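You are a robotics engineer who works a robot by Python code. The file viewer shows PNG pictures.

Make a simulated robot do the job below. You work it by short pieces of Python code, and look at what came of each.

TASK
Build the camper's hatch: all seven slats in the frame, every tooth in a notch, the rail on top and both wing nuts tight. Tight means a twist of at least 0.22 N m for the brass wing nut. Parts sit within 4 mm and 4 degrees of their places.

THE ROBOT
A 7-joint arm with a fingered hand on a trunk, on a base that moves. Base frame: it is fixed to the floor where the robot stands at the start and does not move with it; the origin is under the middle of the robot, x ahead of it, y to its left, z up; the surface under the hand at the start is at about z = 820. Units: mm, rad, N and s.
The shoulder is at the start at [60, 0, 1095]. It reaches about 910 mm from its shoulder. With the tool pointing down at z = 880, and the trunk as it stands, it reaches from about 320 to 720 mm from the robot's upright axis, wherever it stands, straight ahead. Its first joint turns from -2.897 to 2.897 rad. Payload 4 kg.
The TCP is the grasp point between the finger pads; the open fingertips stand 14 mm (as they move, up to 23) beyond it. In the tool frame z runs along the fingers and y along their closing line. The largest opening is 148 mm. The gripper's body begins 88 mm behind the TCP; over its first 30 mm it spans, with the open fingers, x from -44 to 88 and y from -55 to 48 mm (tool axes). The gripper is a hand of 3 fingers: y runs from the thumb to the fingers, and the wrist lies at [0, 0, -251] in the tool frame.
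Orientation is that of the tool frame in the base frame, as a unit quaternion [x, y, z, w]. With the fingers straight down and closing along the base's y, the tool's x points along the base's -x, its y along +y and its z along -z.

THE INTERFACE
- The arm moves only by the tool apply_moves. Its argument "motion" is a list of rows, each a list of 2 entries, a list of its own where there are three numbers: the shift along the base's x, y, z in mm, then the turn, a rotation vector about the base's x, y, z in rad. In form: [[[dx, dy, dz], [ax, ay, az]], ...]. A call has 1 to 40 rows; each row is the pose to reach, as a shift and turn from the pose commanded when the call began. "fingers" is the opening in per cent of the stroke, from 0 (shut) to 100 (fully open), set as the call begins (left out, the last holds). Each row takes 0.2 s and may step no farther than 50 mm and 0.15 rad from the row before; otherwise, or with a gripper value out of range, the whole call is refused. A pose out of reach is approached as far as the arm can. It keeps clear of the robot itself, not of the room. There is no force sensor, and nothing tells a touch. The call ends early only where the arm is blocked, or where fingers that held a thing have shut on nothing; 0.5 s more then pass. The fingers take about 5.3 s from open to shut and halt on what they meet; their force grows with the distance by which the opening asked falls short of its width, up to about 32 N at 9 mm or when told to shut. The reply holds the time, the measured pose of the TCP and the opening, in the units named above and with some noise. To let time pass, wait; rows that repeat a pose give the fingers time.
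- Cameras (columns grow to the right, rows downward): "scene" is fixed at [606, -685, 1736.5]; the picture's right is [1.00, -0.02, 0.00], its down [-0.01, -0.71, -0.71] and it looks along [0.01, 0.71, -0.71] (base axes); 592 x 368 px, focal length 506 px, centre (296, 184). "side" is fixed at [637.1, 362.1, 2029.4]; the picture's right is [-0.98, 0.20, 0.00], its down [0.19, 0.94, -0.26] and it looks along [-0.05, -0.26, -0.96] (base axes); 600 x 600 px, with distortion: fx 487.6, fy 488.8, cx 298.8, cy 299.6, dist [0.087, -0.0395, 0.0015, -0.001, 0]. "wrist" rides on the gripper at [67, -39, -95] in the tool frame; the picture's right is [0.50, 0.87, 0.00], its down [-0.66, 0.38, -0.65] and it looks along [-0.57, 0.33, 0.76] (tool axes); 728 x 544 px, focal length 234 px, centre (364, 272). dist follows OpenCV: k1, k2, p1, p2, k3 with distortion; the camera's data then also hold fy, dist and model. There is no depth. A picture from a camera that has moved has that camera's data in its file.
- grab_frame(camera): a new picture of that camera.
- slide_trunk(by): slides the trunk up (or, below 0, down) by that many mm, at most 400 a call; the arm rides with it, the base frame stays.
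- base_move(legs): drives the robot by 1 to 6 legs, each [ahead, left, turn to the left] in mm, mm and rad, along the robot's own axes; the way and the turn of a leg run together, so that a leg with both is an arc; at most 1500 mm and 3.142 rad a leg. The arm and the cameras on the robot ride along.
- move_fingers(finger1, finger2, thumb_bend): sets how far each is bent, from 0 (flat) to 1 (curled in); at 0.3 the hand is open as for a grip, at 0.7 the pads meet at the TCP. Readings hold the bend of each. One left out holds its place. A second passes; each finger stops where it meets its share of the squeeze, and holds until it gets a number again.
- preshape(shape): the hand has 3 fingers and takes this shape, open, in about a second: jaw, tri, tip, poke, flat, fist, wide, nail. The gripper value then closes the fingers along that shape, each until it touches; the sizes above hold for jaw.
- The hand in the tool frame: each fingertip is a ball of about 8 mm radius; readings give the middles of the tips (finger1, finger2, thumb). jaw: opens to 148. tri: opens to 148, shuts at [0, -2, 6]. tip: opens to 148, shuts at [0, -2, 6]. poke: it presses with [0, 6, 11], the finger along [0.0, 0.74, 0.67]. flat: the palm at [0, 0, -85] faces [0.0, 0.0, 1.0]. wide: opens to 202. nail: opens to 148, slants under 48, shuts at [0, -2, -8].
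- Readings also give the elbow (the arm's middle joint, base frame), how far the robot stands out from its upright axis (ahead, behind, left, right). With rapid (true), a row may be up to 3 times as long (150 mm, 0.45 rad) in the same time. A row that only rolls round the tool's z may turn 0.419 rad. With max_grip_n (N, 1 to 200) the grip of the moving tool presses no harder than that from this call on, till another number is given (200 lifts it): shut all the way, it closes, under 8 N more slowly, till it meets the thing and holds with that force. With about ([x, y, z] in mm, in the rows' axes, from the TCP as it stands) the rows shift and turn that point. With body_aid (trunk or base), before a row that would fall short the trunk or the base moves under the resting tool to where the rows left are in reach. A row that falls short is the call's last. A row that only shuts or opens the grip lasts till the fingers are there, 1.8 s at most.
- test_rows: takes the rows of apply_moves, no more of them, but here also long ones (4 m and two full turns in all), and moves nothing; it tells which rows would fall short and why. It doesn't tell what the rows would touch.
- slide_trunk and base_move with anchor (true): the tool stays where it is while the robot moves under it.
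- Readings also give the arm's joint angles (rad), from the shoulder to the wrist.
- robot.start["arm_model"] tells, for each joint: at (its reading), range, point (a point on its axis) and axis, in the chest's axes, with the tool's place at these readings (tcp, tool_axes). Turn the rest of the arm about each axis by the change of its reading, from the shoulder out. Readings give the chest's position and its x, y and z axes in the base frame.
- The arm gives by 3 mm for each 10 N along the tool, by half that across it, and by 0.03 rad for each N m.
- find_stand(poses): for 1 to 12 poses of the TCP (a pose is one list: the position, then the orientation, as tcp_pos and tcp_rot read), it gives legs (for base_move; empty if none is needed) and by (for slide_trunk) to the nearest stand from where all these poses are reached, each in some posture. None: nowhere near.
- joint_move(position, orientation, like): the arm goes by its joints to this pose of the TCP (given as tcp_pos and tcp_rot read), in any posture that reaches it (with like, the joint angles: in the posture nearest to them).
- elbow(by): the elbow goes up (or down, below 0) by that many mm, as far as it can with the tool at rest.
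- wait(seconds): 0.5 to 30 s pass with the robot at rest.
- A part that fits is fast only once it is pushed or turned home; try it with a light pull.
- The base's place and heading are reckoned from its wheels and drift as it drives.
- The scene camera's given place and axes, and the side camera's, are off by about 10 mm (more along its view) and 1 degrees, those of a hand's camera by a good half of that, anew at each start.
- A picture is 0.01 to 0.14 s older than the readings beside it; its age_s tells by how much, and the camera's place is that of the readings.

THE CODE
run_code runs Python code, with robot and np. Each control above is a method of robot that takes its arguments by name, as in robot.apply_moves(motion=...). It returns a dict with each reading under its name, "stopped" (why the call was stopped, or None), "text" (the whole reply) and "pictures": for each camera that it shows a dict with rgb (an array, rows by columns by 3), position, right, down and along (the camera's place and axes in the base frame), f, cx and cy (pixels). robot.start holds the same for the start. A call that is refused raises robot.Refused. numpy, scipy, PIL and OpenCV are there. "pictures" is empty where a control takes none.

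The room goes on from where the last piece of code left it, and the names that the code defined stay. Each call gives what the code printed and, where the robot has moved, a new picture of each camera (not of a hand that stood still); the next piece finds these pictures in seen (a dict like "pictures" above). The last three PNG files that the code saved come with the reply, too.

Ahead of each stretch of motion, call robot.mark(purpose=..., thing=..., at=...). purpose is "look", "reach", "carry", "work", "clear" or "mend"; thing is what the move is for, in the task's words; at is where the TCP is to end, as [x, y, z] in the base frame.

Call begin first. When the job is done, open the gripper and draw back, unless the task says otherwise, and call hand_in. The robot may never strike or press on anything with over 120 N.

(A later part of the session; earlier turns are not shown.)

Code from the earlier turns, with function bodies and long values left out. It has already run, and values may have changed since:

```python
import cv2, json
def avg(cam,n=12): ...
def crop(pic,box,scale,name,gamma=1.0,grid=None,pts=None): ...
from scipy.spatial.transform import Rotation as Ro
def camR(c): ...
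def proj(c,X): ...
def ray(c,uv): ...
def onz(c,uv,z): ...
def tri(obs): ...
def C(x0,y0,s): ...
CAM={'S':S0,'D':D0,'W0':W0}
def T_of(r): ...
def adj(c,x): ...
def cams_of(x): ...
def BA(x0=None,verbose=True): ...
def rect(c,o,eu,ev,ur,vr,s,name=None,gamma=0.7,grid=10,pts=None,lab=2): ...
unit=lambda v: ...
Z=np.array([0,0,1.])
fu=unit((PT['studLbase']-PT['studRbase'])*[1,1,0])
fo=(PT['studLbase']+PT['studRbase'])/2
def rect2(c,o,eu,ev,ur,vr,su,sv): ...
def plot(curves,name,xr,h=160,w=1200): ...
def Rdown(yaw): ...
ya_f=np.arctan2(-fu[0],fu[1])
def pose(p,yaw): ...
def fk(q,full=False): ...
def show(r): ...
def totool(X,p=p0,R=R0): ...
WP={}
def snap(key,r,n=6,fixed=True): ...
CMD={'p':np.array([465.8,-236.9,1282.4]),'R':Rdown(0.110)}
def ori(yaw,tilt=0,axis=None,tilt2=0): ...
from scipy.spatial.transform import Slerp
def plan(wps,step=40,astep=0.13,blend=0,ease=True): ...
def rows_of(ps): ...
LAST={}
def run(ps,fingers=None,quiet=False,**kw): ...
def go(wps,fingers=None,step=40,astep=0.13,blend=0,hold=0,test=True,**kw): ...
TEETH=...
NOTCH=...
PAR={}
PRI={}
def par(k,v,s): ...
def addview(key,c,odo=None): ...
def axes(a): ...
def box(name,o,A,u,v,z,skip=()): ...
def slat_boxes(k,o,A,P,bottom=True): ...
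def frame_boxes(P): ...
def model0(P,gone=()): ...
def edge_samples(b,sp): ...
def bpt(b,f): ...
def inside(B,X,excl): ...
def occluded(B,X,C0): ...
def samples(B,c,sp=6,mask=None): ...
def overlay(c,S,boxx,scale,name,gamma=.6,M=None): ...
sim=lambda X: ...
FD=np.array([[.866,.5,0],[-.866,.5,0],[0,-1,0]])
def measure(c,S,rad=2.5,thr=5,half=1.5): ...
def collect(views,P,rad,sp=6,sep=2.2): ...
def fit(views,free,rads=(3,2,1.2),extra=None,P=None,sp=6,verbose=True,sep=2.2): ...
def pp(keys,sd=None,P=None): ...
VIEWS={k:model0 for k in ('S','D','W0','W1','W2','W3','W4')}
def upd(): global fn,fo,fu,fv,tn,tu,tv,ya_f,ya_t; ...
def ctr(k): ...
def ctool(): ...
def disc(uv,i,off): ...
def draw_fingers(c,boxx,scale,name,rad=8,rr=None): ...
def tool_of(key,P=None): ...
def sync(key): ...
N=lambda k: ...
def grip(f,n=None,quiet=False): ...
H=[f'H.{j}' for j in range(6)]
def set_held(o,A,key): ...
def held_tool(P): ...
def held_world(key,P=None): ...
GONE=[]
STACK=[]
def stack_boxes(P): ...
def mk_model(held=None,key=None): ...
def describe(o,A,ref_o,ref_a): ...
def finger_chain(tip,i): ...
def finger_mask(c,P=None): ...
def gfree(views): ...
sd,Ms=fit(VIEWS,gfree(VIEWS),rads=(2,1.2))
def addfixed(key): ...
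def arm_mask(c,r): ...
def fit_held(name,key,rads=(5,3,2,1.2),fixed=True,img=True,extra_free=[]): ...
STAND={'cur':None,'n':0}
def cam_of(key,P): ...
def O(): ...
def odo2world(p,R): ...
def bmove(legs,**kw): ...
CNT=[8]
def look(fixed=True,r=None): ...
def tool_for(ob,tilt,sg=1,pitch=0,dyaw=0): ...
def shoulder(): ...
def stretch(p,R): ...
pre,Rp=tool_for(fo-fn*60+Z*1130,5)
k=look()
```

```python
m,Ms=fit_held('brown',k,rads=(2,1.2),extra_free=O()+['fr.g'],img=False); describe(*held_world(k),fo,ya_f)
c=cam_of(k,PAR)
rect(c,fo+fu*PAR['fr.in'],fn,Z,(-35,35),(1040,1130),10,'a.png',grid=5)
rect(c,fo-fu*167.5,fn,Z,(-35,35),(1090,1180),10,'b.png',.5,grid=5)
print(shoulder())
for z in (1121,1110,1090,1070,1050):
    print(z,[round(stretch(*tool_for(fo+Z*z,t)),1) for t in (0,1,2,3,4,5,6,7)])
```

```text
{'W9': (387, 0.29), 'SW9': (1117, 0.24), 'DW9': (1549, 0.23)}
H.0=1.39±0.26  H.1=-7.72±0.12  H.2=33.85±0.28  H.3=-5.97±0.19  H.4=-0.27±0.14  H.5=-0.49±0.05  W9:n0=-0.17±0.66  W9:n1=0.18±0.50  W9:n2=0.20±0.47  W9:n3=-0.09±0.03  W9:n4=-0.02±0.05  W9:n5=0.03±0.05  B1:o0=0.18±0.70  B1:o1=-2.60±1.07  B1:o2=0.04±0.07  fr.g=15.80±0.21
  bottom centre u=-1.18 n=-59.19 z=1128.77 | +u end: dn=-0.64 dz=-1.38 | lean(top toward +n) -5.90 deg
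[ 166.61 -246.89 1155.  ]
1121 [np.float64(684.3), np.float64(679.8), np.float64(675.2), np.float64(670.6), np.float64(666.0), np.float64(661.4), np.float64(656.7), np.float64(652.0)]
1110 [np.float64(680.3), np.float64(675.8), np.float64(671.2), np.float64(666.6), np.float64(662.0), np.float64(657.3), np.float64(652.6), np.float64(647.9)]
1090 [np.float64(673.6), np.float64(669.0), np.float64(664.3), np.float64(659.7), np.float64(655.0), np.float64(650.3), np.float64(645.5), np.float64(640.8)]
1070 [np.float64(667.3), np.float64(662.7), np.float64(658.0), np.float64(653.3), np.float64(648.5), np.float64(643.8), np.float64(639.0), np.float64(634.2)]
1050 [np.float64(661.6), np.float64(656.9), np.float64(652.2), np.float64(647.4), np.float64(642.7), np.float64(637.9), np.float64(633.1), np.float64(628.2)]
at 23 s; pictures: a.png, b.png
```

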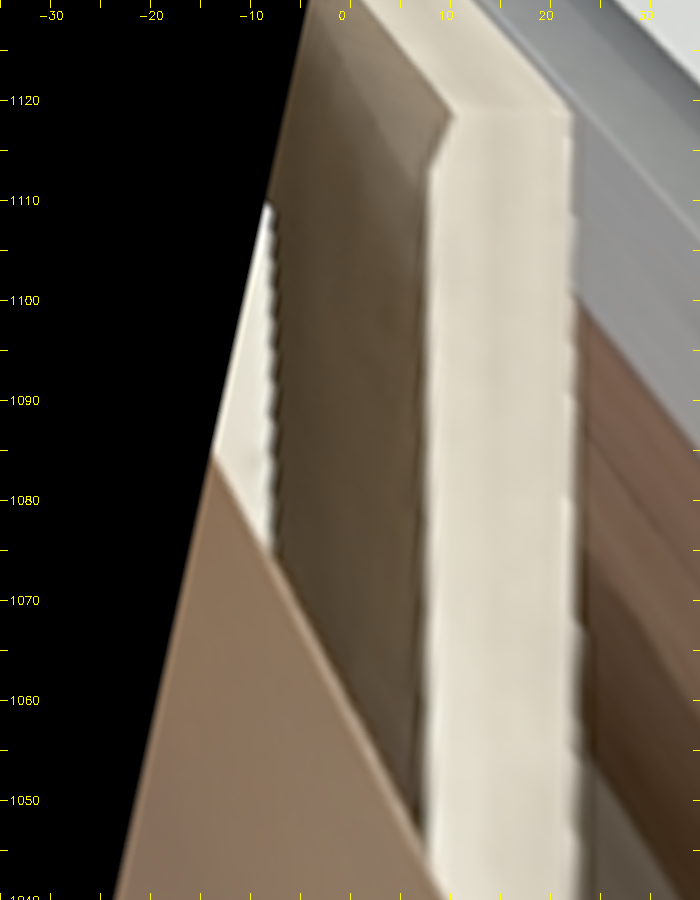

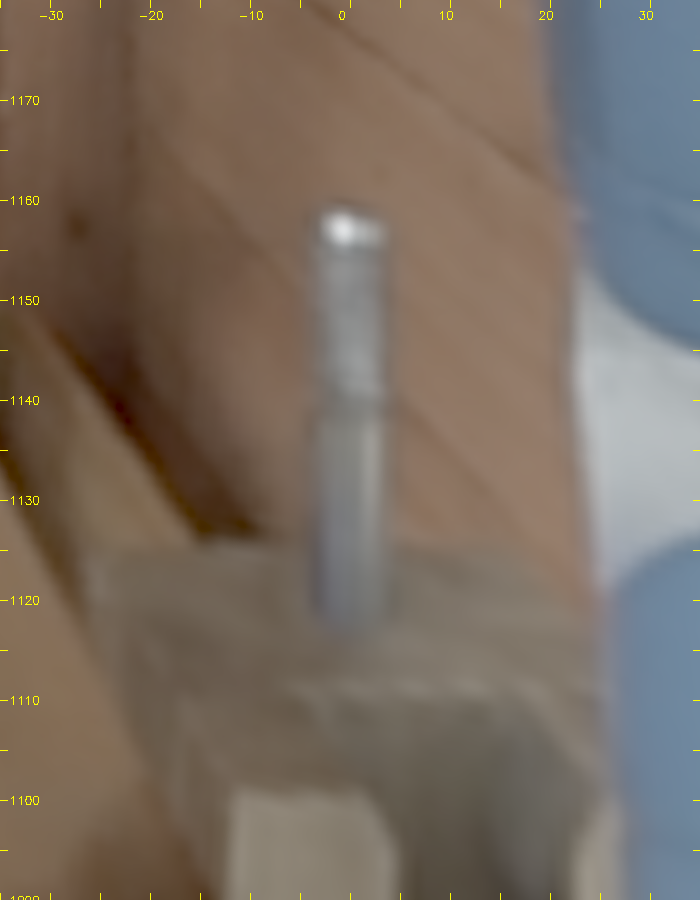

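```python
# joint in-hand estimate from both views
m8=mk_model('brown','W8'); m9=mk_model('brown','W9')
V={'W8':m8,'SW8':m8,'DW8':m8,'W9':m9,'SW9':m9,'DW9':m9}
sd,Ms=fit(V,N('W8')+N('W9')+H+O(),rads=(2,1.2),sp=4); pp(H+O(),sd); describe(*held_world('W9'),fo,ya_f)
sync('W9')
def min_tilt(ob,lim=660.5,sg=1,lo=0):
    ts=np.arange(lo,14,.1); s=np.array([stretch(*tool_for(ob,t,sg)) for t in ts]); return ts[np.argmax(s<=lim)]
t0=min_tilt(fo+Z*1122.5); print(t0)
r=go([tool_for(fo-fn*15+Z*1125,t0)+(15,),tool_for(fo+Z*1122.5,t0)+(6,)])
k=look(); m,Ms=fit_held('brown',k,rads=(3,2,1.2),extra_free=O()); describe(*held_world(k),fo,ya_f)
crop(WP[k]['S'],(350,240,480,368),8,'b.png',.6,10); crop(WP[k]['D'],(165,200,225,265),14,'c.png',.7,10)
```

```text
{'W8': (1096, 0.29), 'SW8': (1780, 0.21), 'DW8': (1402, 0.26), 'W9': (401, 0.36), 'SW9': (1116, 0.24), 'DW9': (1550, 0.23)}
H.0=1.33±0.19  H.1=-7.79±0.09  H.2=34.11±0.19  H.3=-5.54±0.14  H.4=-0.34±0.10  H.5=-0.42±0.04  B1:o0=0.16±0.69  B1:o1=-2.71±1.04  B1:o2=0.05±0.07
  bottom centre u=-1.26 n=-59.24 z=1128.52 | +u end: dn=-0.46 dz=-1.55 | lean(top toward +n) -5.47 deg
sync [ 0.43 -1.32  0.14] [0.06 0.17 0.25]
5.0
t 24.6 stopped None cmd [ 789.62 -187.57 1157.03] err [-1.62  1.47 -0.63] [-0.07 -0.22 -0.32] open 15.8 q [0.042, 0.956, 0.11, 0.456, -0.087, 1.665, 0.009] trunk 0.0
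  tips [[5.9, 4.0, 3.6], [-3.6, 4.0, 5.6], [-0.6, -21.1, 6.1]] [0.71, 0.71, 0.62]
view W10
{'W10': (334, 0.35), 'SW10': (1005, 0.22), 'DW10': (1430, 0.23)}
H.0=1.06±0.36  H.1=-7.65±0.14  H.2=34.25±0.31  H.3=-5.90±0.19  H.4=-0.47±0.16  H.5=-0.51±0.05  W10:n0=-0.08±0.66  W10:n1=0.05±0.52  W10:n2=0.12±0.49  W10:n3=-0.03±0.05  W10:n4=-0.01±0.05  W10:n5=0.01±0.05  B1:o0=0.08±0.71  B1:o1=-1.11±1.09  B1:o2=-0.02±0.07
  bottom centre u=-0.48 n=-0.56 z=1122.44 | +u end: dn=0.55 dz=-0.65 | lean(top toward +n) -5.56 deg
at 25 s; pictures: scene, wrist, side, a.png, b.png, c.png
```

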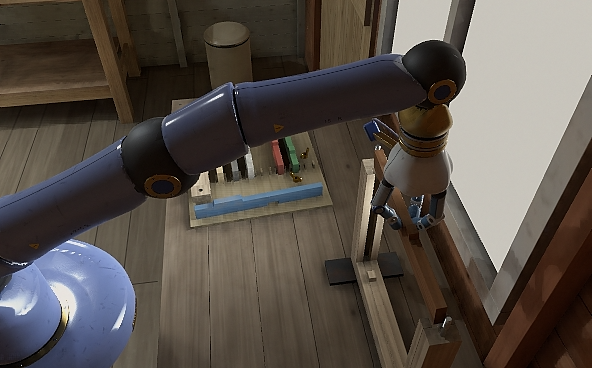

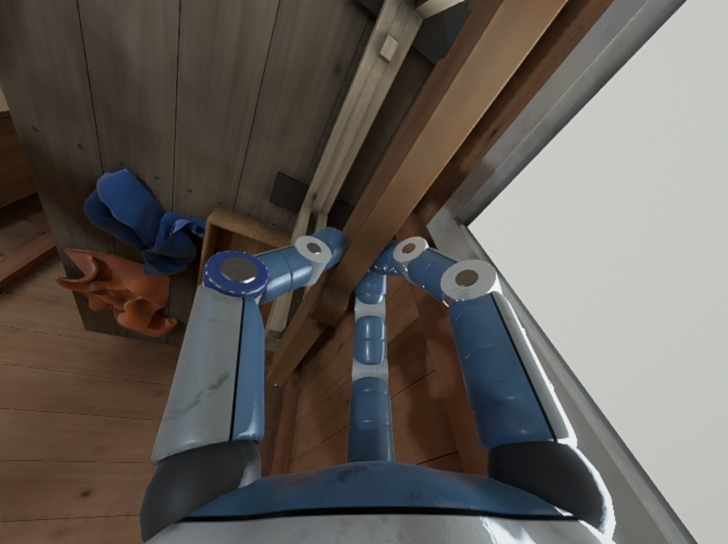

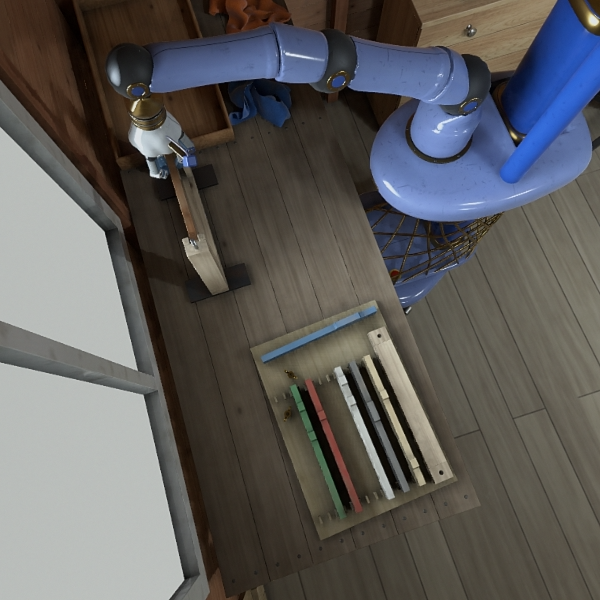

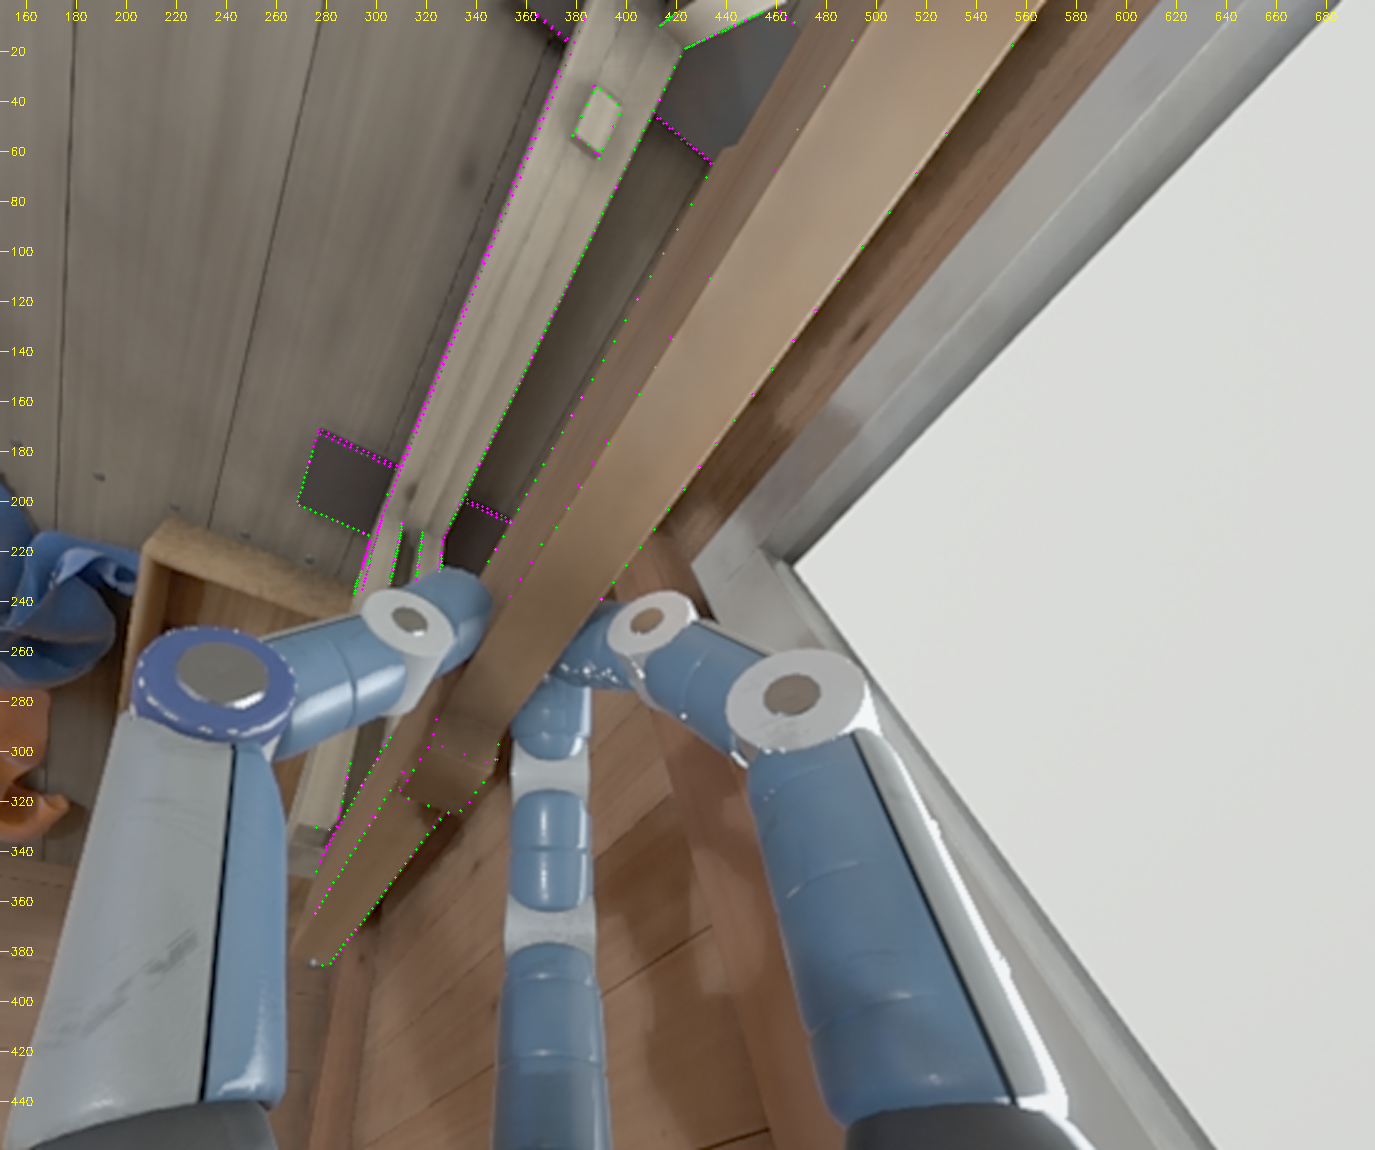

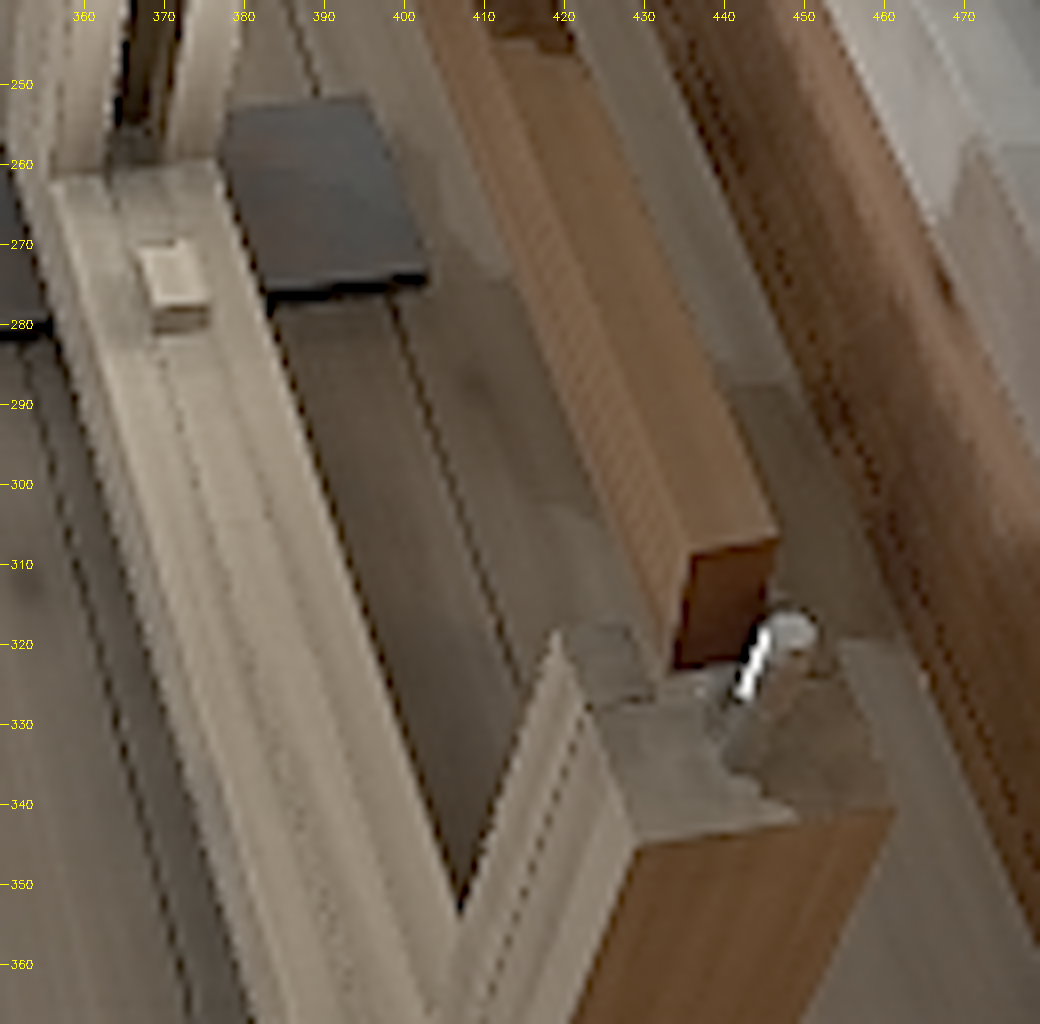

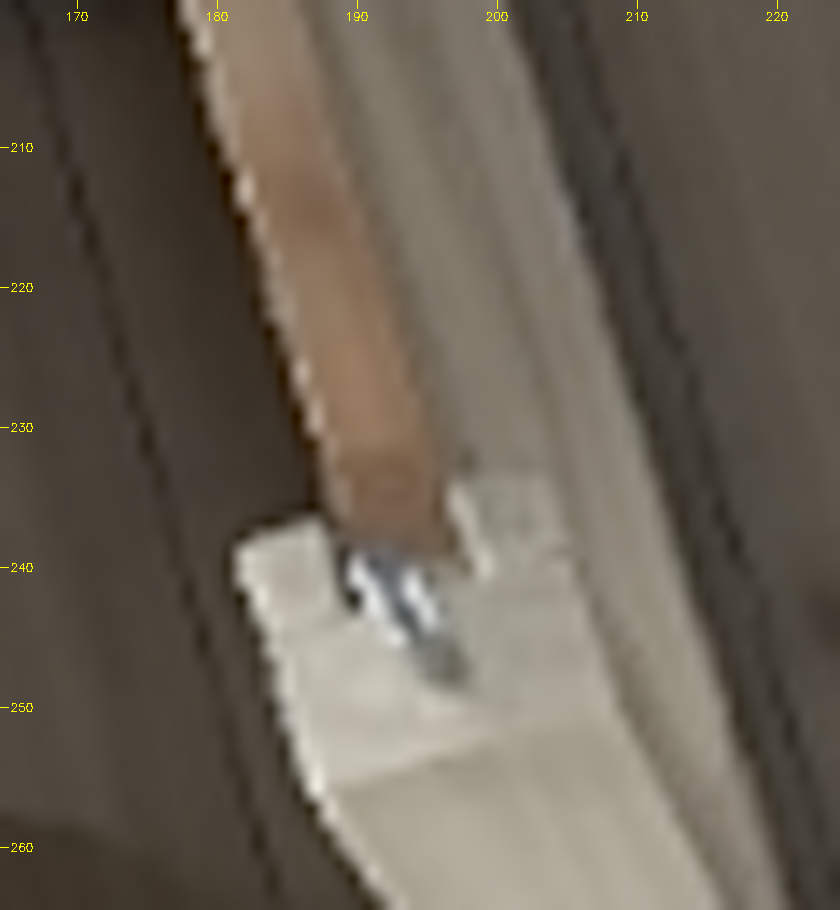

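```python
def ins_path(zs,sg=1,lim=661):
    ps=[]
    for z in zs:
        t=min_tilt(fo+Z*z,lim,sg); d=np.clip(PAR['fr.top']-6-z,0,36)
        ps.append(tool_for(fo+Z*z+fn*.5*d*np.tan(np.radians(t)),t,sg))
    return ps
sync(k)
ps=ins_path([1120,1117,1114,1111,1107,1102,1096,1090,1085])
print(robot.test_rows(motion=rows_of(ps))['text'][:100])
r=run(ps)
k=look(); m,Ms=fit_held('brown',k,rads=(4,2,1.2),extra_free=O()); describe(*held_world(k),fo,ya_f)
```

```text
sync [-0.81 -0.27  0.09] [-0.08 -0.21 -0.28]
every row is in reach
fingertips at the last pose, as now bent (base frame): [[796.0, -178.0, 1115.0
t 27.0 stopped None cmd [ 791.78 -187.12 1119.33] err [ 0.82  0.72 -0.73] [ 0.07 -0.17  0.01] open 15.7 q [0.04, 1.045, 0.108, 0.4, -0.086, 1.682, 0.002] trunk 0.0
  tips [[5.9, 5.0, 4.3], [-4.1, 5.6, 5.2], [-0.6, -21.1, 6.1]] [0.71, 0.71, 0.63]
view W11
{'W11': (319, 0.38), 'SW11': (816, 0.23), 'DW11': (1399, 0.23)}
H.0=0.32±0.37  H.1=-7.75±0.15  H.2=34.76±0.33  H.3=-5.00±0.21  H.4=-1.01±0.15  H.5=-0.32±0.07  W11:n0=-0.06±0.67  W11:n1=0.68±0.53  W11:n2=-0.35±0.46  W11:n3=-0.02±0.06  W11:n4=0.02±0.05  W11:n5=0.06±0.05  B1:o0=0.90±0.71  B1:o1=-2.20±1.11  B1:o2=-0.01±0.07
  bottom centre u=-0.00 n=0.68 z=1084.04 | +u end: dn=0.49 dz=-1.12 | lean(top toward +n) -1.68 deg
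at 27 s; pictures: scene, wrist, side, a.png
```

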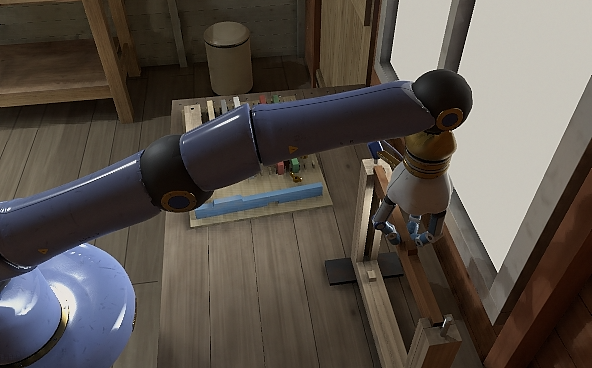

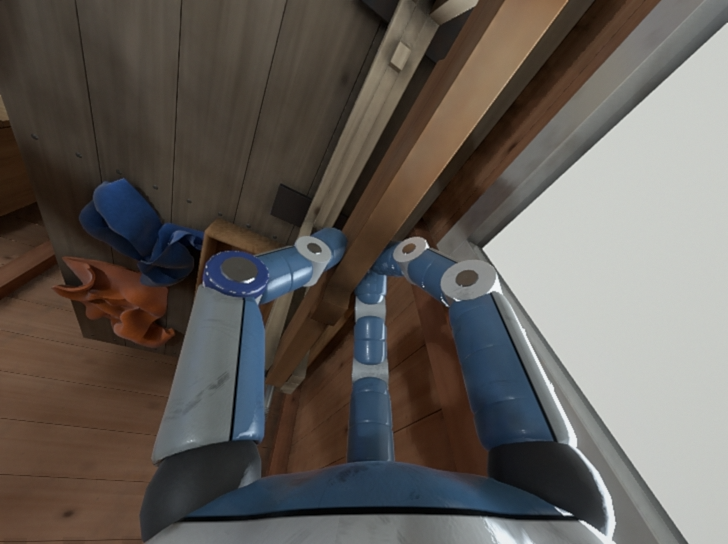

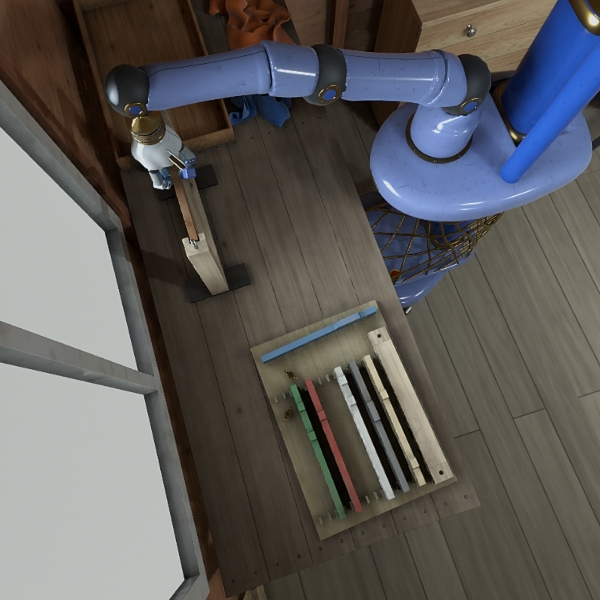

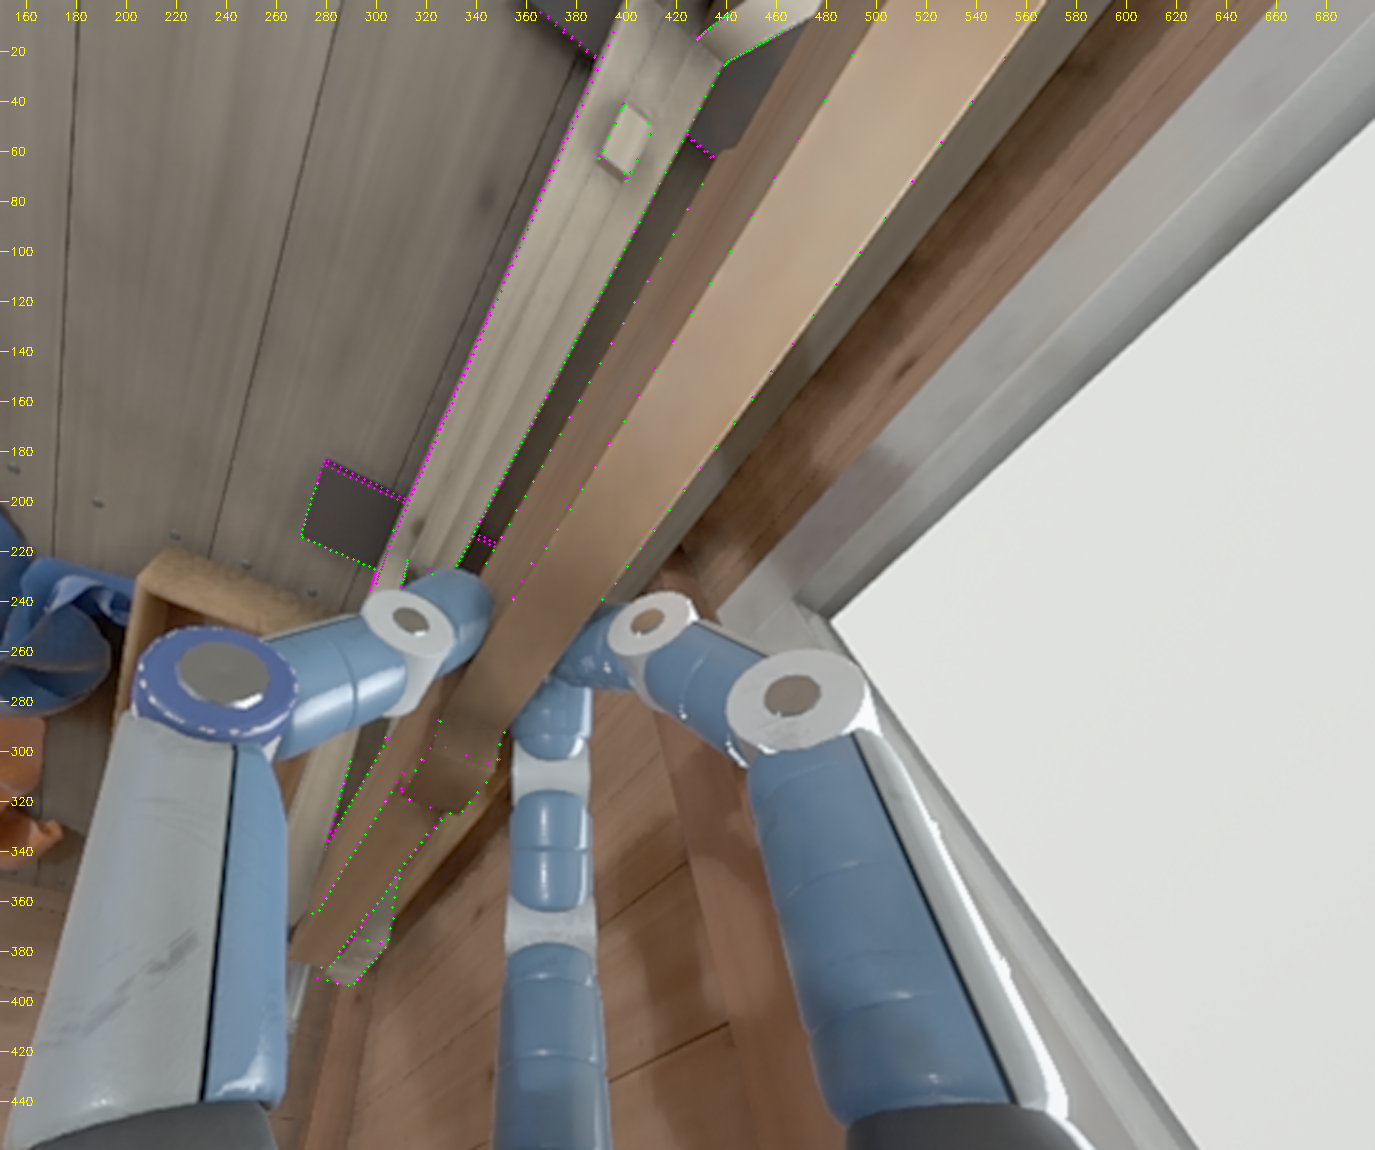

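```python
sync(k)
def zs_down(z0,z1,first=(8,10,12),v=18,last=(10,6,4,2.5)):
    rest=z0-z1-sum(first)-sum(last)
    if rest<0:
        n=max(1,int(np.ceil((z0-z1)/6))); return list(np.linspace(z0,z1,n+1)[1:])
    n=int(np.ceil(rest/v)); return list(z0-np.cumsum(list(first)+[rest/n]*n+list(last)))
ps=ins_path(zs_down(1084,PAR['fr.sill']+.3))
print(robot.test_rows(motion=rows_of(ps))['text'][:30])
r=run(ps)
k=look(); m,Ms=fit_held('brown',k,rads=(4,2,1.2),extra_free=O()); describe(*held_world(k),fo,ya_f); print(PAR['fr.sill'])
```

```text
sync [ 0.01  0.68 -0.43] [ 0.13 -0.17  0.03]
every row is in reach
fingerti
t 30.7 stopped None cmd [ 792.16 -186.63  899.46] err [0.04 1.83 0.74] [-0.21  0.07 -0.19] open 15.1 q [0.056, 1.18, 0.096, 0.815, -0.082, 1.169, 0.012] trunk 0.0
  tips [[5.9, 5.0, 4.3], [-4.1, 5.6, 5.2], [-0.6, -21.1, 6.1]] [0.71, 0.71, 0.63]
view W12
{'W12': (236, 0.4), 'SW12': (755, 0.25), 'DW12': (1396, 0.23)}
H.0=0.88±0.38  H.1=-7.56±0.15  H.2=34.17±0.33  H.3=-5.45±0.22  H.4=-1.25±0.15  H.5=-0.39±0.08  W12:n0=-0.22±0.67  W12:n1=0.31±0.54  W12:n2=0.13±0.46  W12:n3=0.02±0.05  W12:n4=-0.02±0.06  W12:n5=0.06±0.06  B1:o0=0.12±0.70  B1:o1=-3.12±1.10  B1:o2=0.08±0.07
  bottom centre u=0.39 n=0.87 z=866.16 | +u end: dn=0.24 dz=-1.09 | lean(top toward +n) -0.30 deg
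864.5282632850021
at 31 s; pictures: scene, wrist, side, a.png
```

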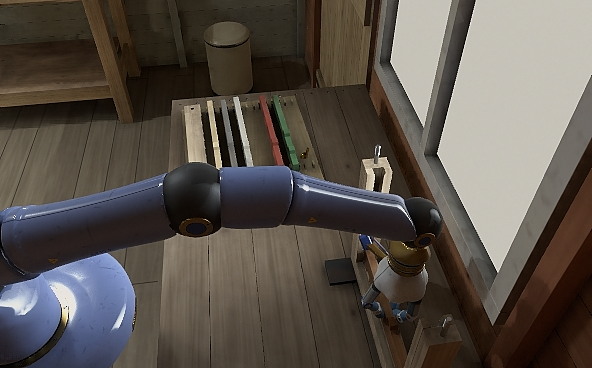

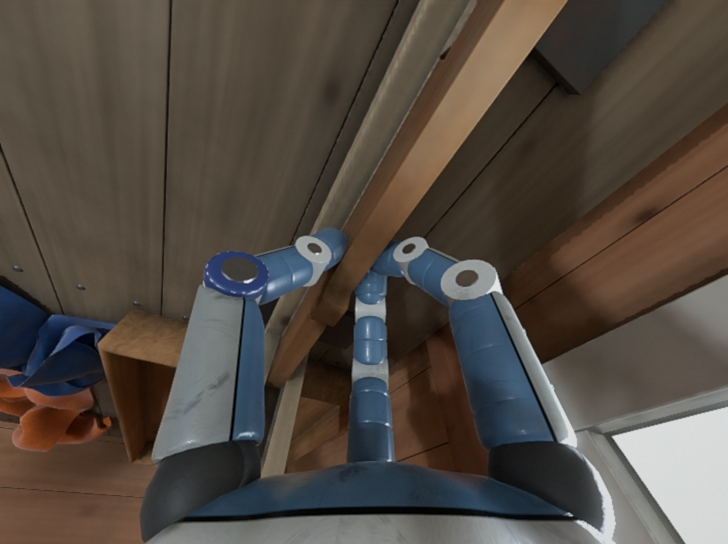

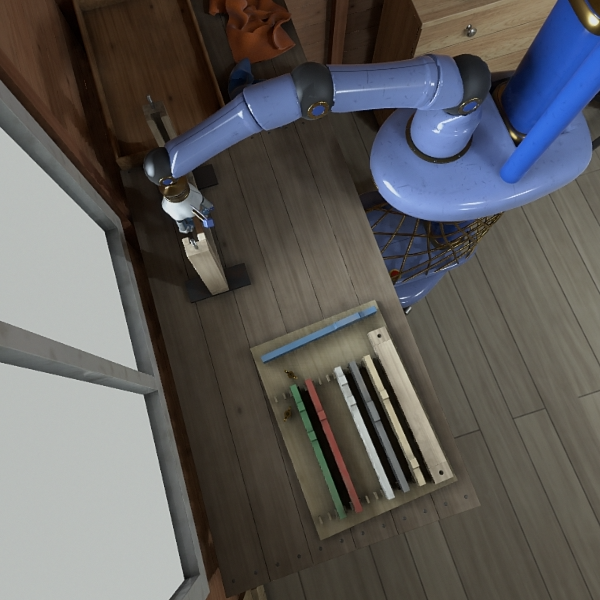

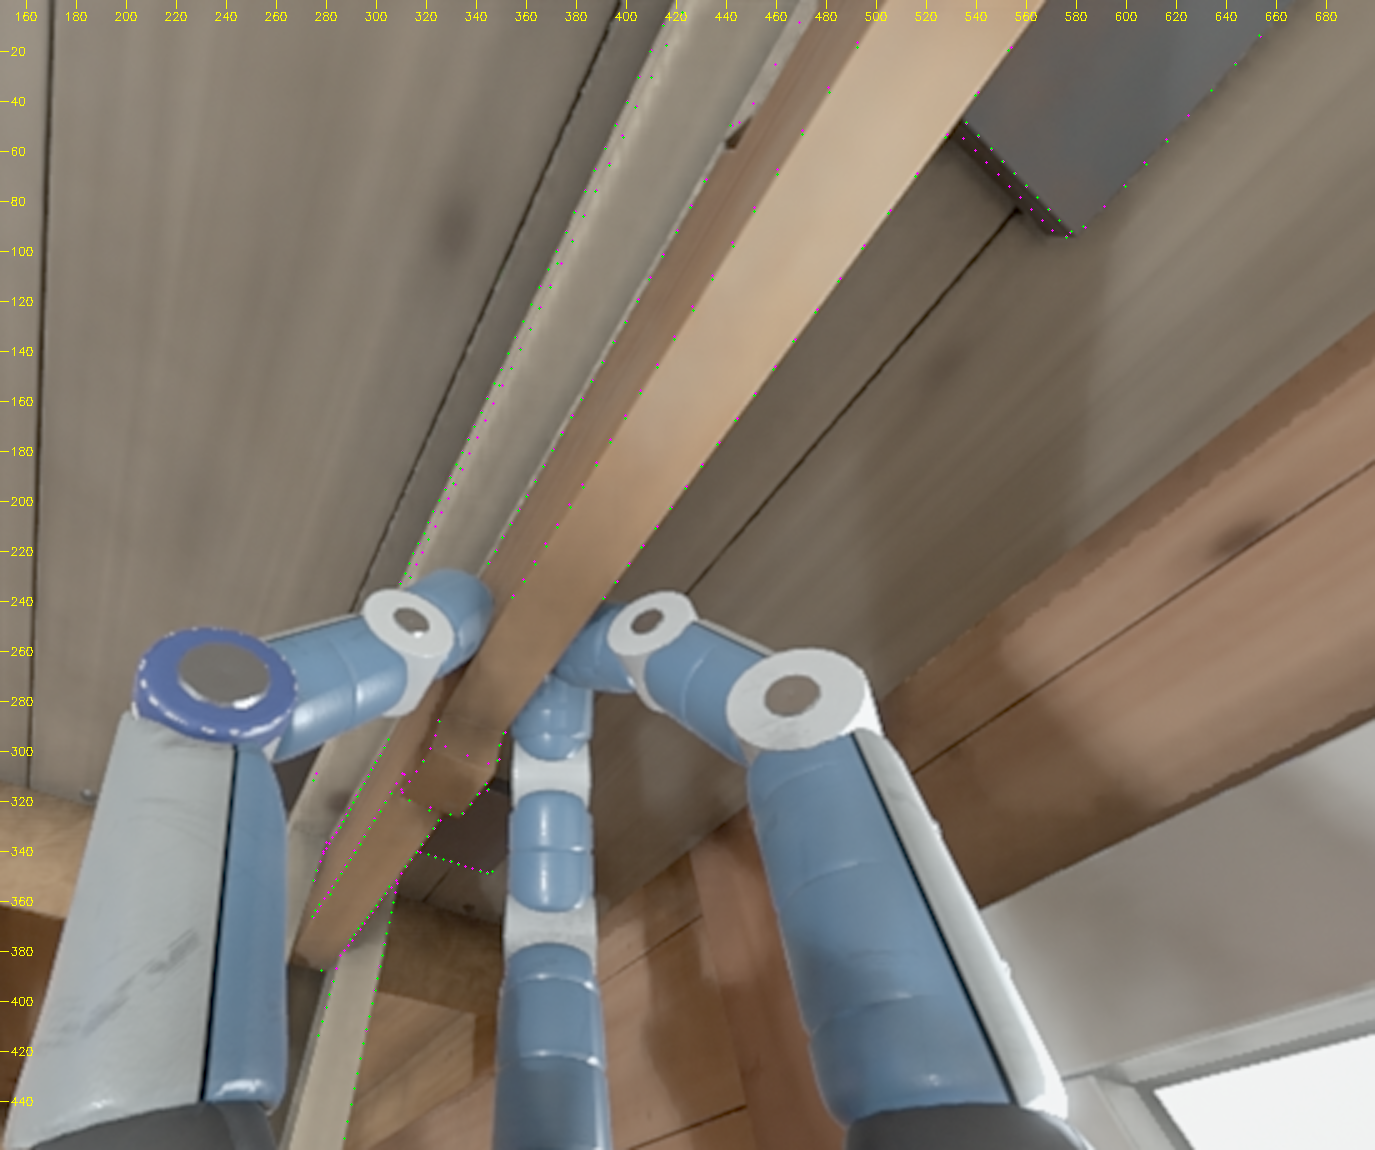

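```python
r=run([(CMD['p']-Z*1.5,CMD['R'])],quiet=True)
robot.mark(purpose="clear",thing="brown slat",at=list(fo-fn*130+Z*965))
r=grip(41); GONE.append('brown'); STACK.append(('brown',1))
r=go([(CMD['p']+Z*40,None,16),(fo-fn*130+Z*965,None,30)],blend=1)
k=look(); m=mk_model(); addfixed(k)
sd,Ms=fit({k:m,'S'+k:m,'D'+k:m},N(k)+O(),rads=(3,2,1.2),sp=4); pp(N(k)+O(),sd)
rect(cam_of(k,PAR),fo-fn*7.5,-fu,Z,(-170,170),(830,940),4,'a.png',pts=[(u,PAR['fr.sill']+dz) for u in (-130,-60,0,60,130) for dz in (0,PAR['brown.h'])])
VIEWS[k]=m
robot.mark(purpose="reach",thing="blue slat",at=list(ctr('blue')+Z*853))
Ab=axes(PAR['blue.a']); bn=-Ab[1]; Rg=ori(PAR['blue.a']-np.pi/2,4,Ab[0]); g=ctr('blue')-bn*2.9+Z*853.3
r=go([(np.array([570,-60,965.]),Slerp([0,1],Ro.concatenate([CMD['R'],Rg]))(.45)),(g+bn*1.5+Z*55,Rg)],blend=2)
k=look(); sd,Ms=fit({k:m},N(k)+O(),rads=(4,2,1.2),sp=4); pp(N(k)+O(),sd); VIEWS[k]=m
```

```text
t 32.7 stopped None cmd [ 792.16 -186.63  897.96] err [ 1.94  1.83 -0.76] [-0.21  0.07 -0.19] open 60.6 q [0.056, 1.183, 0.096, 0.815, -0.082, 1.164, 0.012] trunk 0.0
  tips [[33.4, 19.1, 5.5], [-33.0, 19.2, 6.2], [-0.1, -38.8, 6.1]] [0.54, 0.54, 0.53]
t 34.8 stopped None cmd [ 654.85 -202.73  965.  ] err [0.55 0.03 1.3 ] [-0.13 -0.   -0.19] open 60.5 q [0.131, 0.641, 0.141, 1.66, -0.094, 0.86, 0.044] trunk 0.0
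  tips [[33.4, 19.1, 5.5], [-33.0, 19.2, 6.2], [-0.1, -38.8, 6.1]] [0.54, 0.54, 0.53]
view W13
{'W13': (308, 0.44), 'SW13': (743, 0.31), 'DW13': (1588, 0.23)}
W13:n0=-0.16±0.67  W13:n1=0.06±0.53  W13:n2=0.50±0.45  W13:n3=0.01±0.05  W13:n4=-0.01±0.06  W13:n5=0.05±0.06  B1:o0=0.70±0.71  B1:o1=-3.20±1.09  B1:o2=0.04±0.07
t 38.0 stopped None cmd [539.08 150.13 908.3 ] err [-1.08  1.27 -1.6 ] [-0.39 -0.26 -0.06] open 60.5 q [-0.353, 0.906, 0.515, 1.489, -0.478, 0.836, -0.682] trunk 0.0
  tips [[33.4, 19.1, 5.5], [-33.0, 19.2, 6.2], [-0.1, -38.8, 6.1]] [0.54, 0.54, 0.53]
view W14
{'W14': (967, 0.33)}
W14:n0=0.07±0.66  W14:n1=-0.13±0.49  W14:n2=0.01±0.45  W14:n3=0.03±0.03  W14:n4=0.12±0.04  W14:n5=0.10±0.05  B1:o0=-0.96±0.67  B1:o1=-0.04±0.82  B1:o2=-0.12±0.06
at 38 s; pictures: scene, wrist, side, a.png
```

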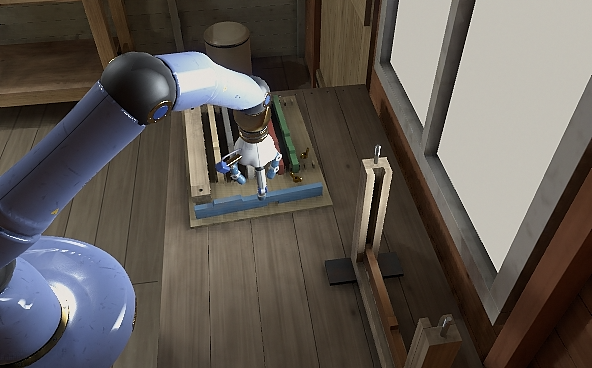

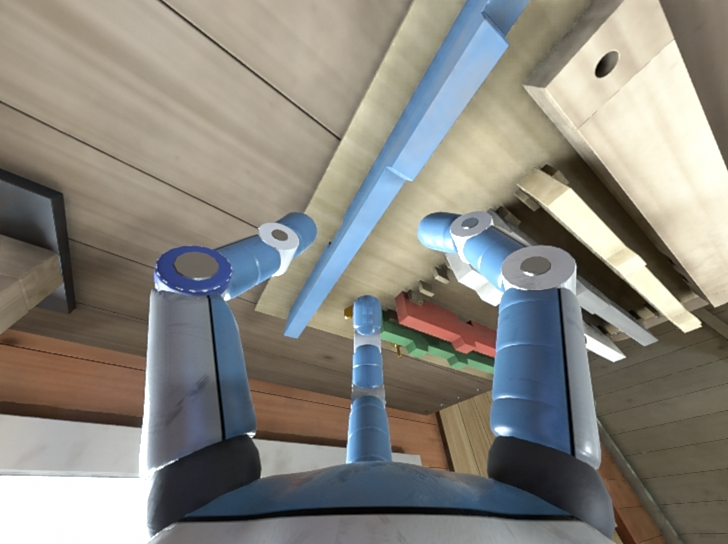

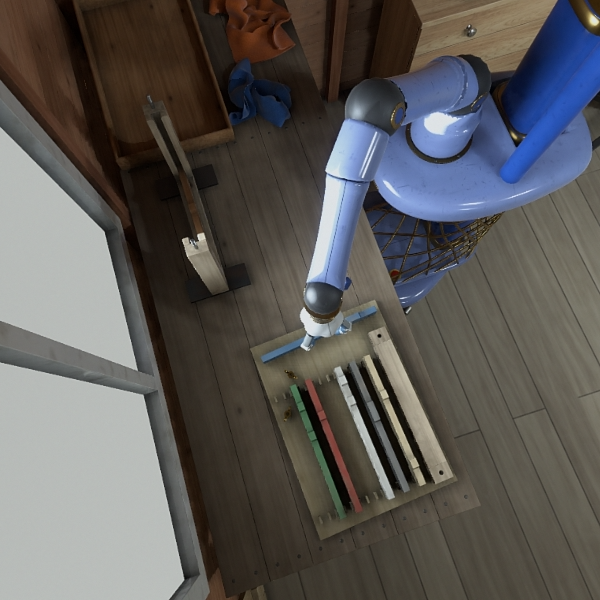

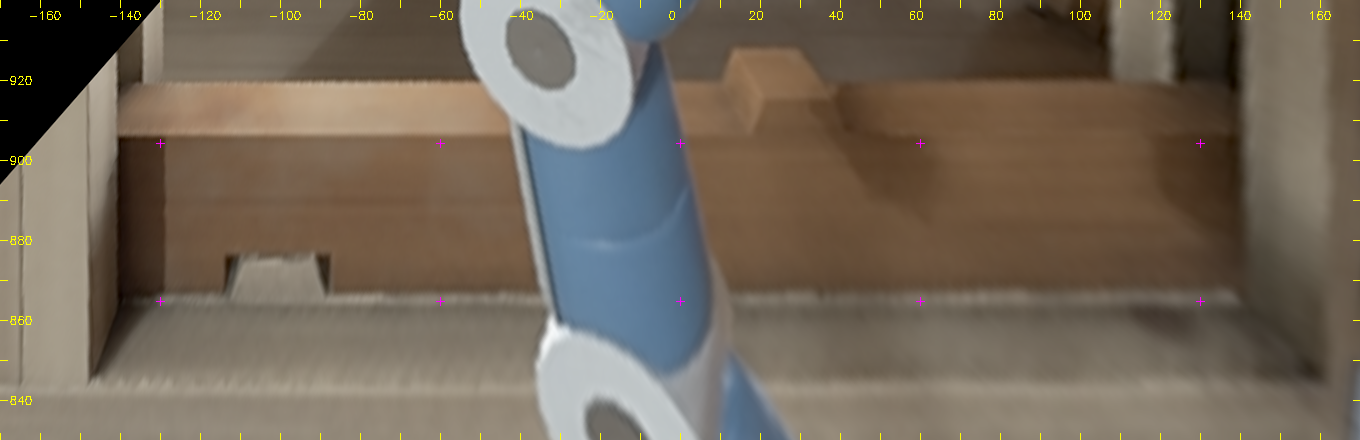

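```python
par('fr.strip',2,1)
def mk_model(held=None,key=None):
    gone=tuple(GONE)+((held,) if held else ()); st=list(STACK)
    def m(P):
        B=model0(P,gone); z=P['fr.sill']+P['fr.strip']
        for k,sg in st:
            B+=slat_boxes(k,[P['fr.x'],P['fr.y'],z],axes(P['fr.a']+(0 if sg>0 else np.pi)),P,bottom=False); z+=P[k+'.h']
        if held:
            o,A=held_world(key,P)
            B+=slat_boxes(held,o,A,P) if held!='rail' else rail_boxes(o,A,P)
        return B
    return m
m=mk_model(); VIEWS['W13']=m; VIEWS['W14']=m
for kk in CAM:
    if kk[0]=='W':
        for j in range(3): PRI[f'{kk}:n{j}']=(0,.7)
def gfree(views):
    st={CAM[v].get('stand') for v in views}
    return [k for k in PAR if (':' not in k and not k.startswith('H.') and not k.startswith('nut')) or k.split(':')[0] in views or k.split(':')[0] in st]
sd,Ms=fit(VIEWS,gfree(VIEWS),rads=(2,1.2)); pp([k for k in PAR if (':' not in k or k[0]=='B') and '.t0' not in k and '.t1' not in k],sd); upd()
sync('W14')
Ab=axes(PAR['blue.a']); bn=-Ab[1]; Rg=ori(PAR['blue.a']-np.pi/2,4,Ab[0]); g=ctr('blue')-bn*3.4+Z*(PAR['zt']+22.7)
r=go([(g+bn*2.5+Z*30,Rg,14),(g+bn*2+Z*6,Rg,10),(g,Rg,6)]); kg=look(False)
sd,Ms=fit({kg:m},N(kg),rads=(3,2,1.2)); print(tool_of(kg)[0]-g)
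def mf(**kw):
    r=robot.move_fingers(**kw); LAST['r']=r; print('t',r['time'],r['stopped'],r['opening'],r['bend'],r['fingertips']); return r
r=mf(thumb_bend=0.76); k=look(False)
set_held(ctr('blue')+Z*PAR['zt'],Ab,kg); pp(H)
m,Ms=fit_held('blue',k,fixed=False); describe(*held_world(k),ctr('blue'),PAR['blue.a'])
```

```text
{'S': (1258, 0.22), 'D': (1140, 0.24), 'W0': (894, 0.27), 'W1': (920, 0.26), 'W2': (822, 0.26), 'W3': (1357, 0.29), 'W4': (1178, 0.3), 'W5': (853, 0.28), 'W6': (592, 0.36), 'W13': (224, 0.32), 'W14': (647, 0.29)}
cream.x=412.66±0.61  cream.y=379.27±0.59  cream.a=10.27±0.08  cream.h=37.28±0.12  gray.x=450.27±0.61  gray.y=385.77±0.58  gray.a=10.26±0.08  gray.h=35.40±0.14  white.x=487.77±0.61  white.y=392.51±0.57  white.a=10.26±0.08  white.h=39.78±0.18  brown.x=525.33±0.62  brown.y=399.43±0.56  brown.a=10.26±0.08  brown.h=39.65±0.14  red.x=562.85±0.62  red.y=406.18±0.55  red.a=10.24±0.08  red.h=33.62±0.12  green.x=600.28±0.62  green.y=411.87±0.55  green.a=10.23±0.09  green.h=29.65±0.12  blue.x=539.07±0.54  blue.y=151.63±0.52  blue.a=102.92±0.09  blue.h=31.71±0.12  L=307.48±0.22  T=15.08±0.03  th=9.00±0.05  zt=830.33±2.53  rail.x=365.18±0.61  rail.y=350.07±0.65  rail.a=10.20±0.08  rail.h=21.55±0.13  rail.L=371.00±0.47  rail.W=44.90±0.10  tray.x=505.55±0.60  tray.y=344.57±0.56  tray.a=10.27±0.09  tray.L=460.77±0.37  tray.W=339.88±0.36  fr.x=784.20±0.73  fr.y=-186.84±0.60  fr.a=7.06±0.08  fr.top=1118.28±2.51  fr.sill=864.19±2.53  fr.out=180.07±0.18  fr.in=140.28±0.18  fr.gb=154.74±0.28  fr.W=45.02±0.14  fr.g=15.78±0.27  fr.foot=831.26±2.52  fr.fL=159.39±0.28  fr.fi=121.19±0.23  fr.fo=179.78±0.21  fr.t=5730.35±5.58  fr.su=167.00±2.00  fr.st=1160.00±5.00  S.0=3.00±1.44  S.1=2.38±1.98  S.2=14.42±2.06  S.3=0.11±0.04  S.4=-0.20±0.07  S.5=-0.71±0.07  D.0=7.59±1.37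  D.1=0.49±1.48  D.2=-8.69±2.53  D.3=0.45±0.06  D.4=0.18±0.06  D.5=0.14±0.08  W.0=-1.88±0.55  W.1=-0.79±1.69  W.2=-4.28±1.93  W.3=0.12±0.03  W.4=-0.14±0.06  W.5=-0.13±0.06  H.0=0.88  H.3=-5.45  H.1=-7.56  H.4=-1.25  H.2=34.17  H.5=-0.39  B1:o0=-0.38±0.67  B1:o1=-0.82±0.86  B1:o2=-0.05±0.06  fr.strip=2.26±0.33
sync [-1.77  0.85 -1.88] [-0.57 -0.42  0.05]
t 39.7 stopped None cmd [539.83 148.32 853.03] err [3.17 2.18 2.67] [0.35 0.28 0.07] open 60.5 q [-0.358, 1.009, 0.482, 1.47, -0.503, 0.747, -0.688] trunk 0.0
  tips [[33.4, 19.1, 5.5], [-33.0, 19.2, 6.2], [-0.1, -38.8, 6.1]] [0.54, 0.54, 0.53]
view W15
{'W15': (549, 0.29)}
[2.26 0.45 1.28]
t 41.0 None 27.7 [0.53, 0.53, 0.7] [[33.3, 22.4, 5.8], [-32.9, 21.3, 6.8], [-0.3, -4.4, 3.9]]
view W16
H.0=2.24  H.1=1.67  H.2=24.17  H.3=0.00  H.4=0.00  H.5=0.00
{'W16': (651, 0.3)}
H.0=2.34±0.07  H.1=3.04±0.25  H.2=24.05±0.14  H.3=-2.17±0.46  H.4=0.05±0.08  H.5=-0.83±0.12  W16:n0=0.40±0.10  W16:n1=-0.38±0.12  W16:n2=1.71±0.05  W16:n3=-0.04±0.03  W16:n4=0.07±0.02  W16:n5=0.06±0.02
  bottom centre u=0.17 n=1.49 z=830.70 | +u end: dn=-2.15 dz=-0.24 | lean(top toward +n) -2.19 deg
at 41 s; pictures: scene, wrist, side, a.png
```

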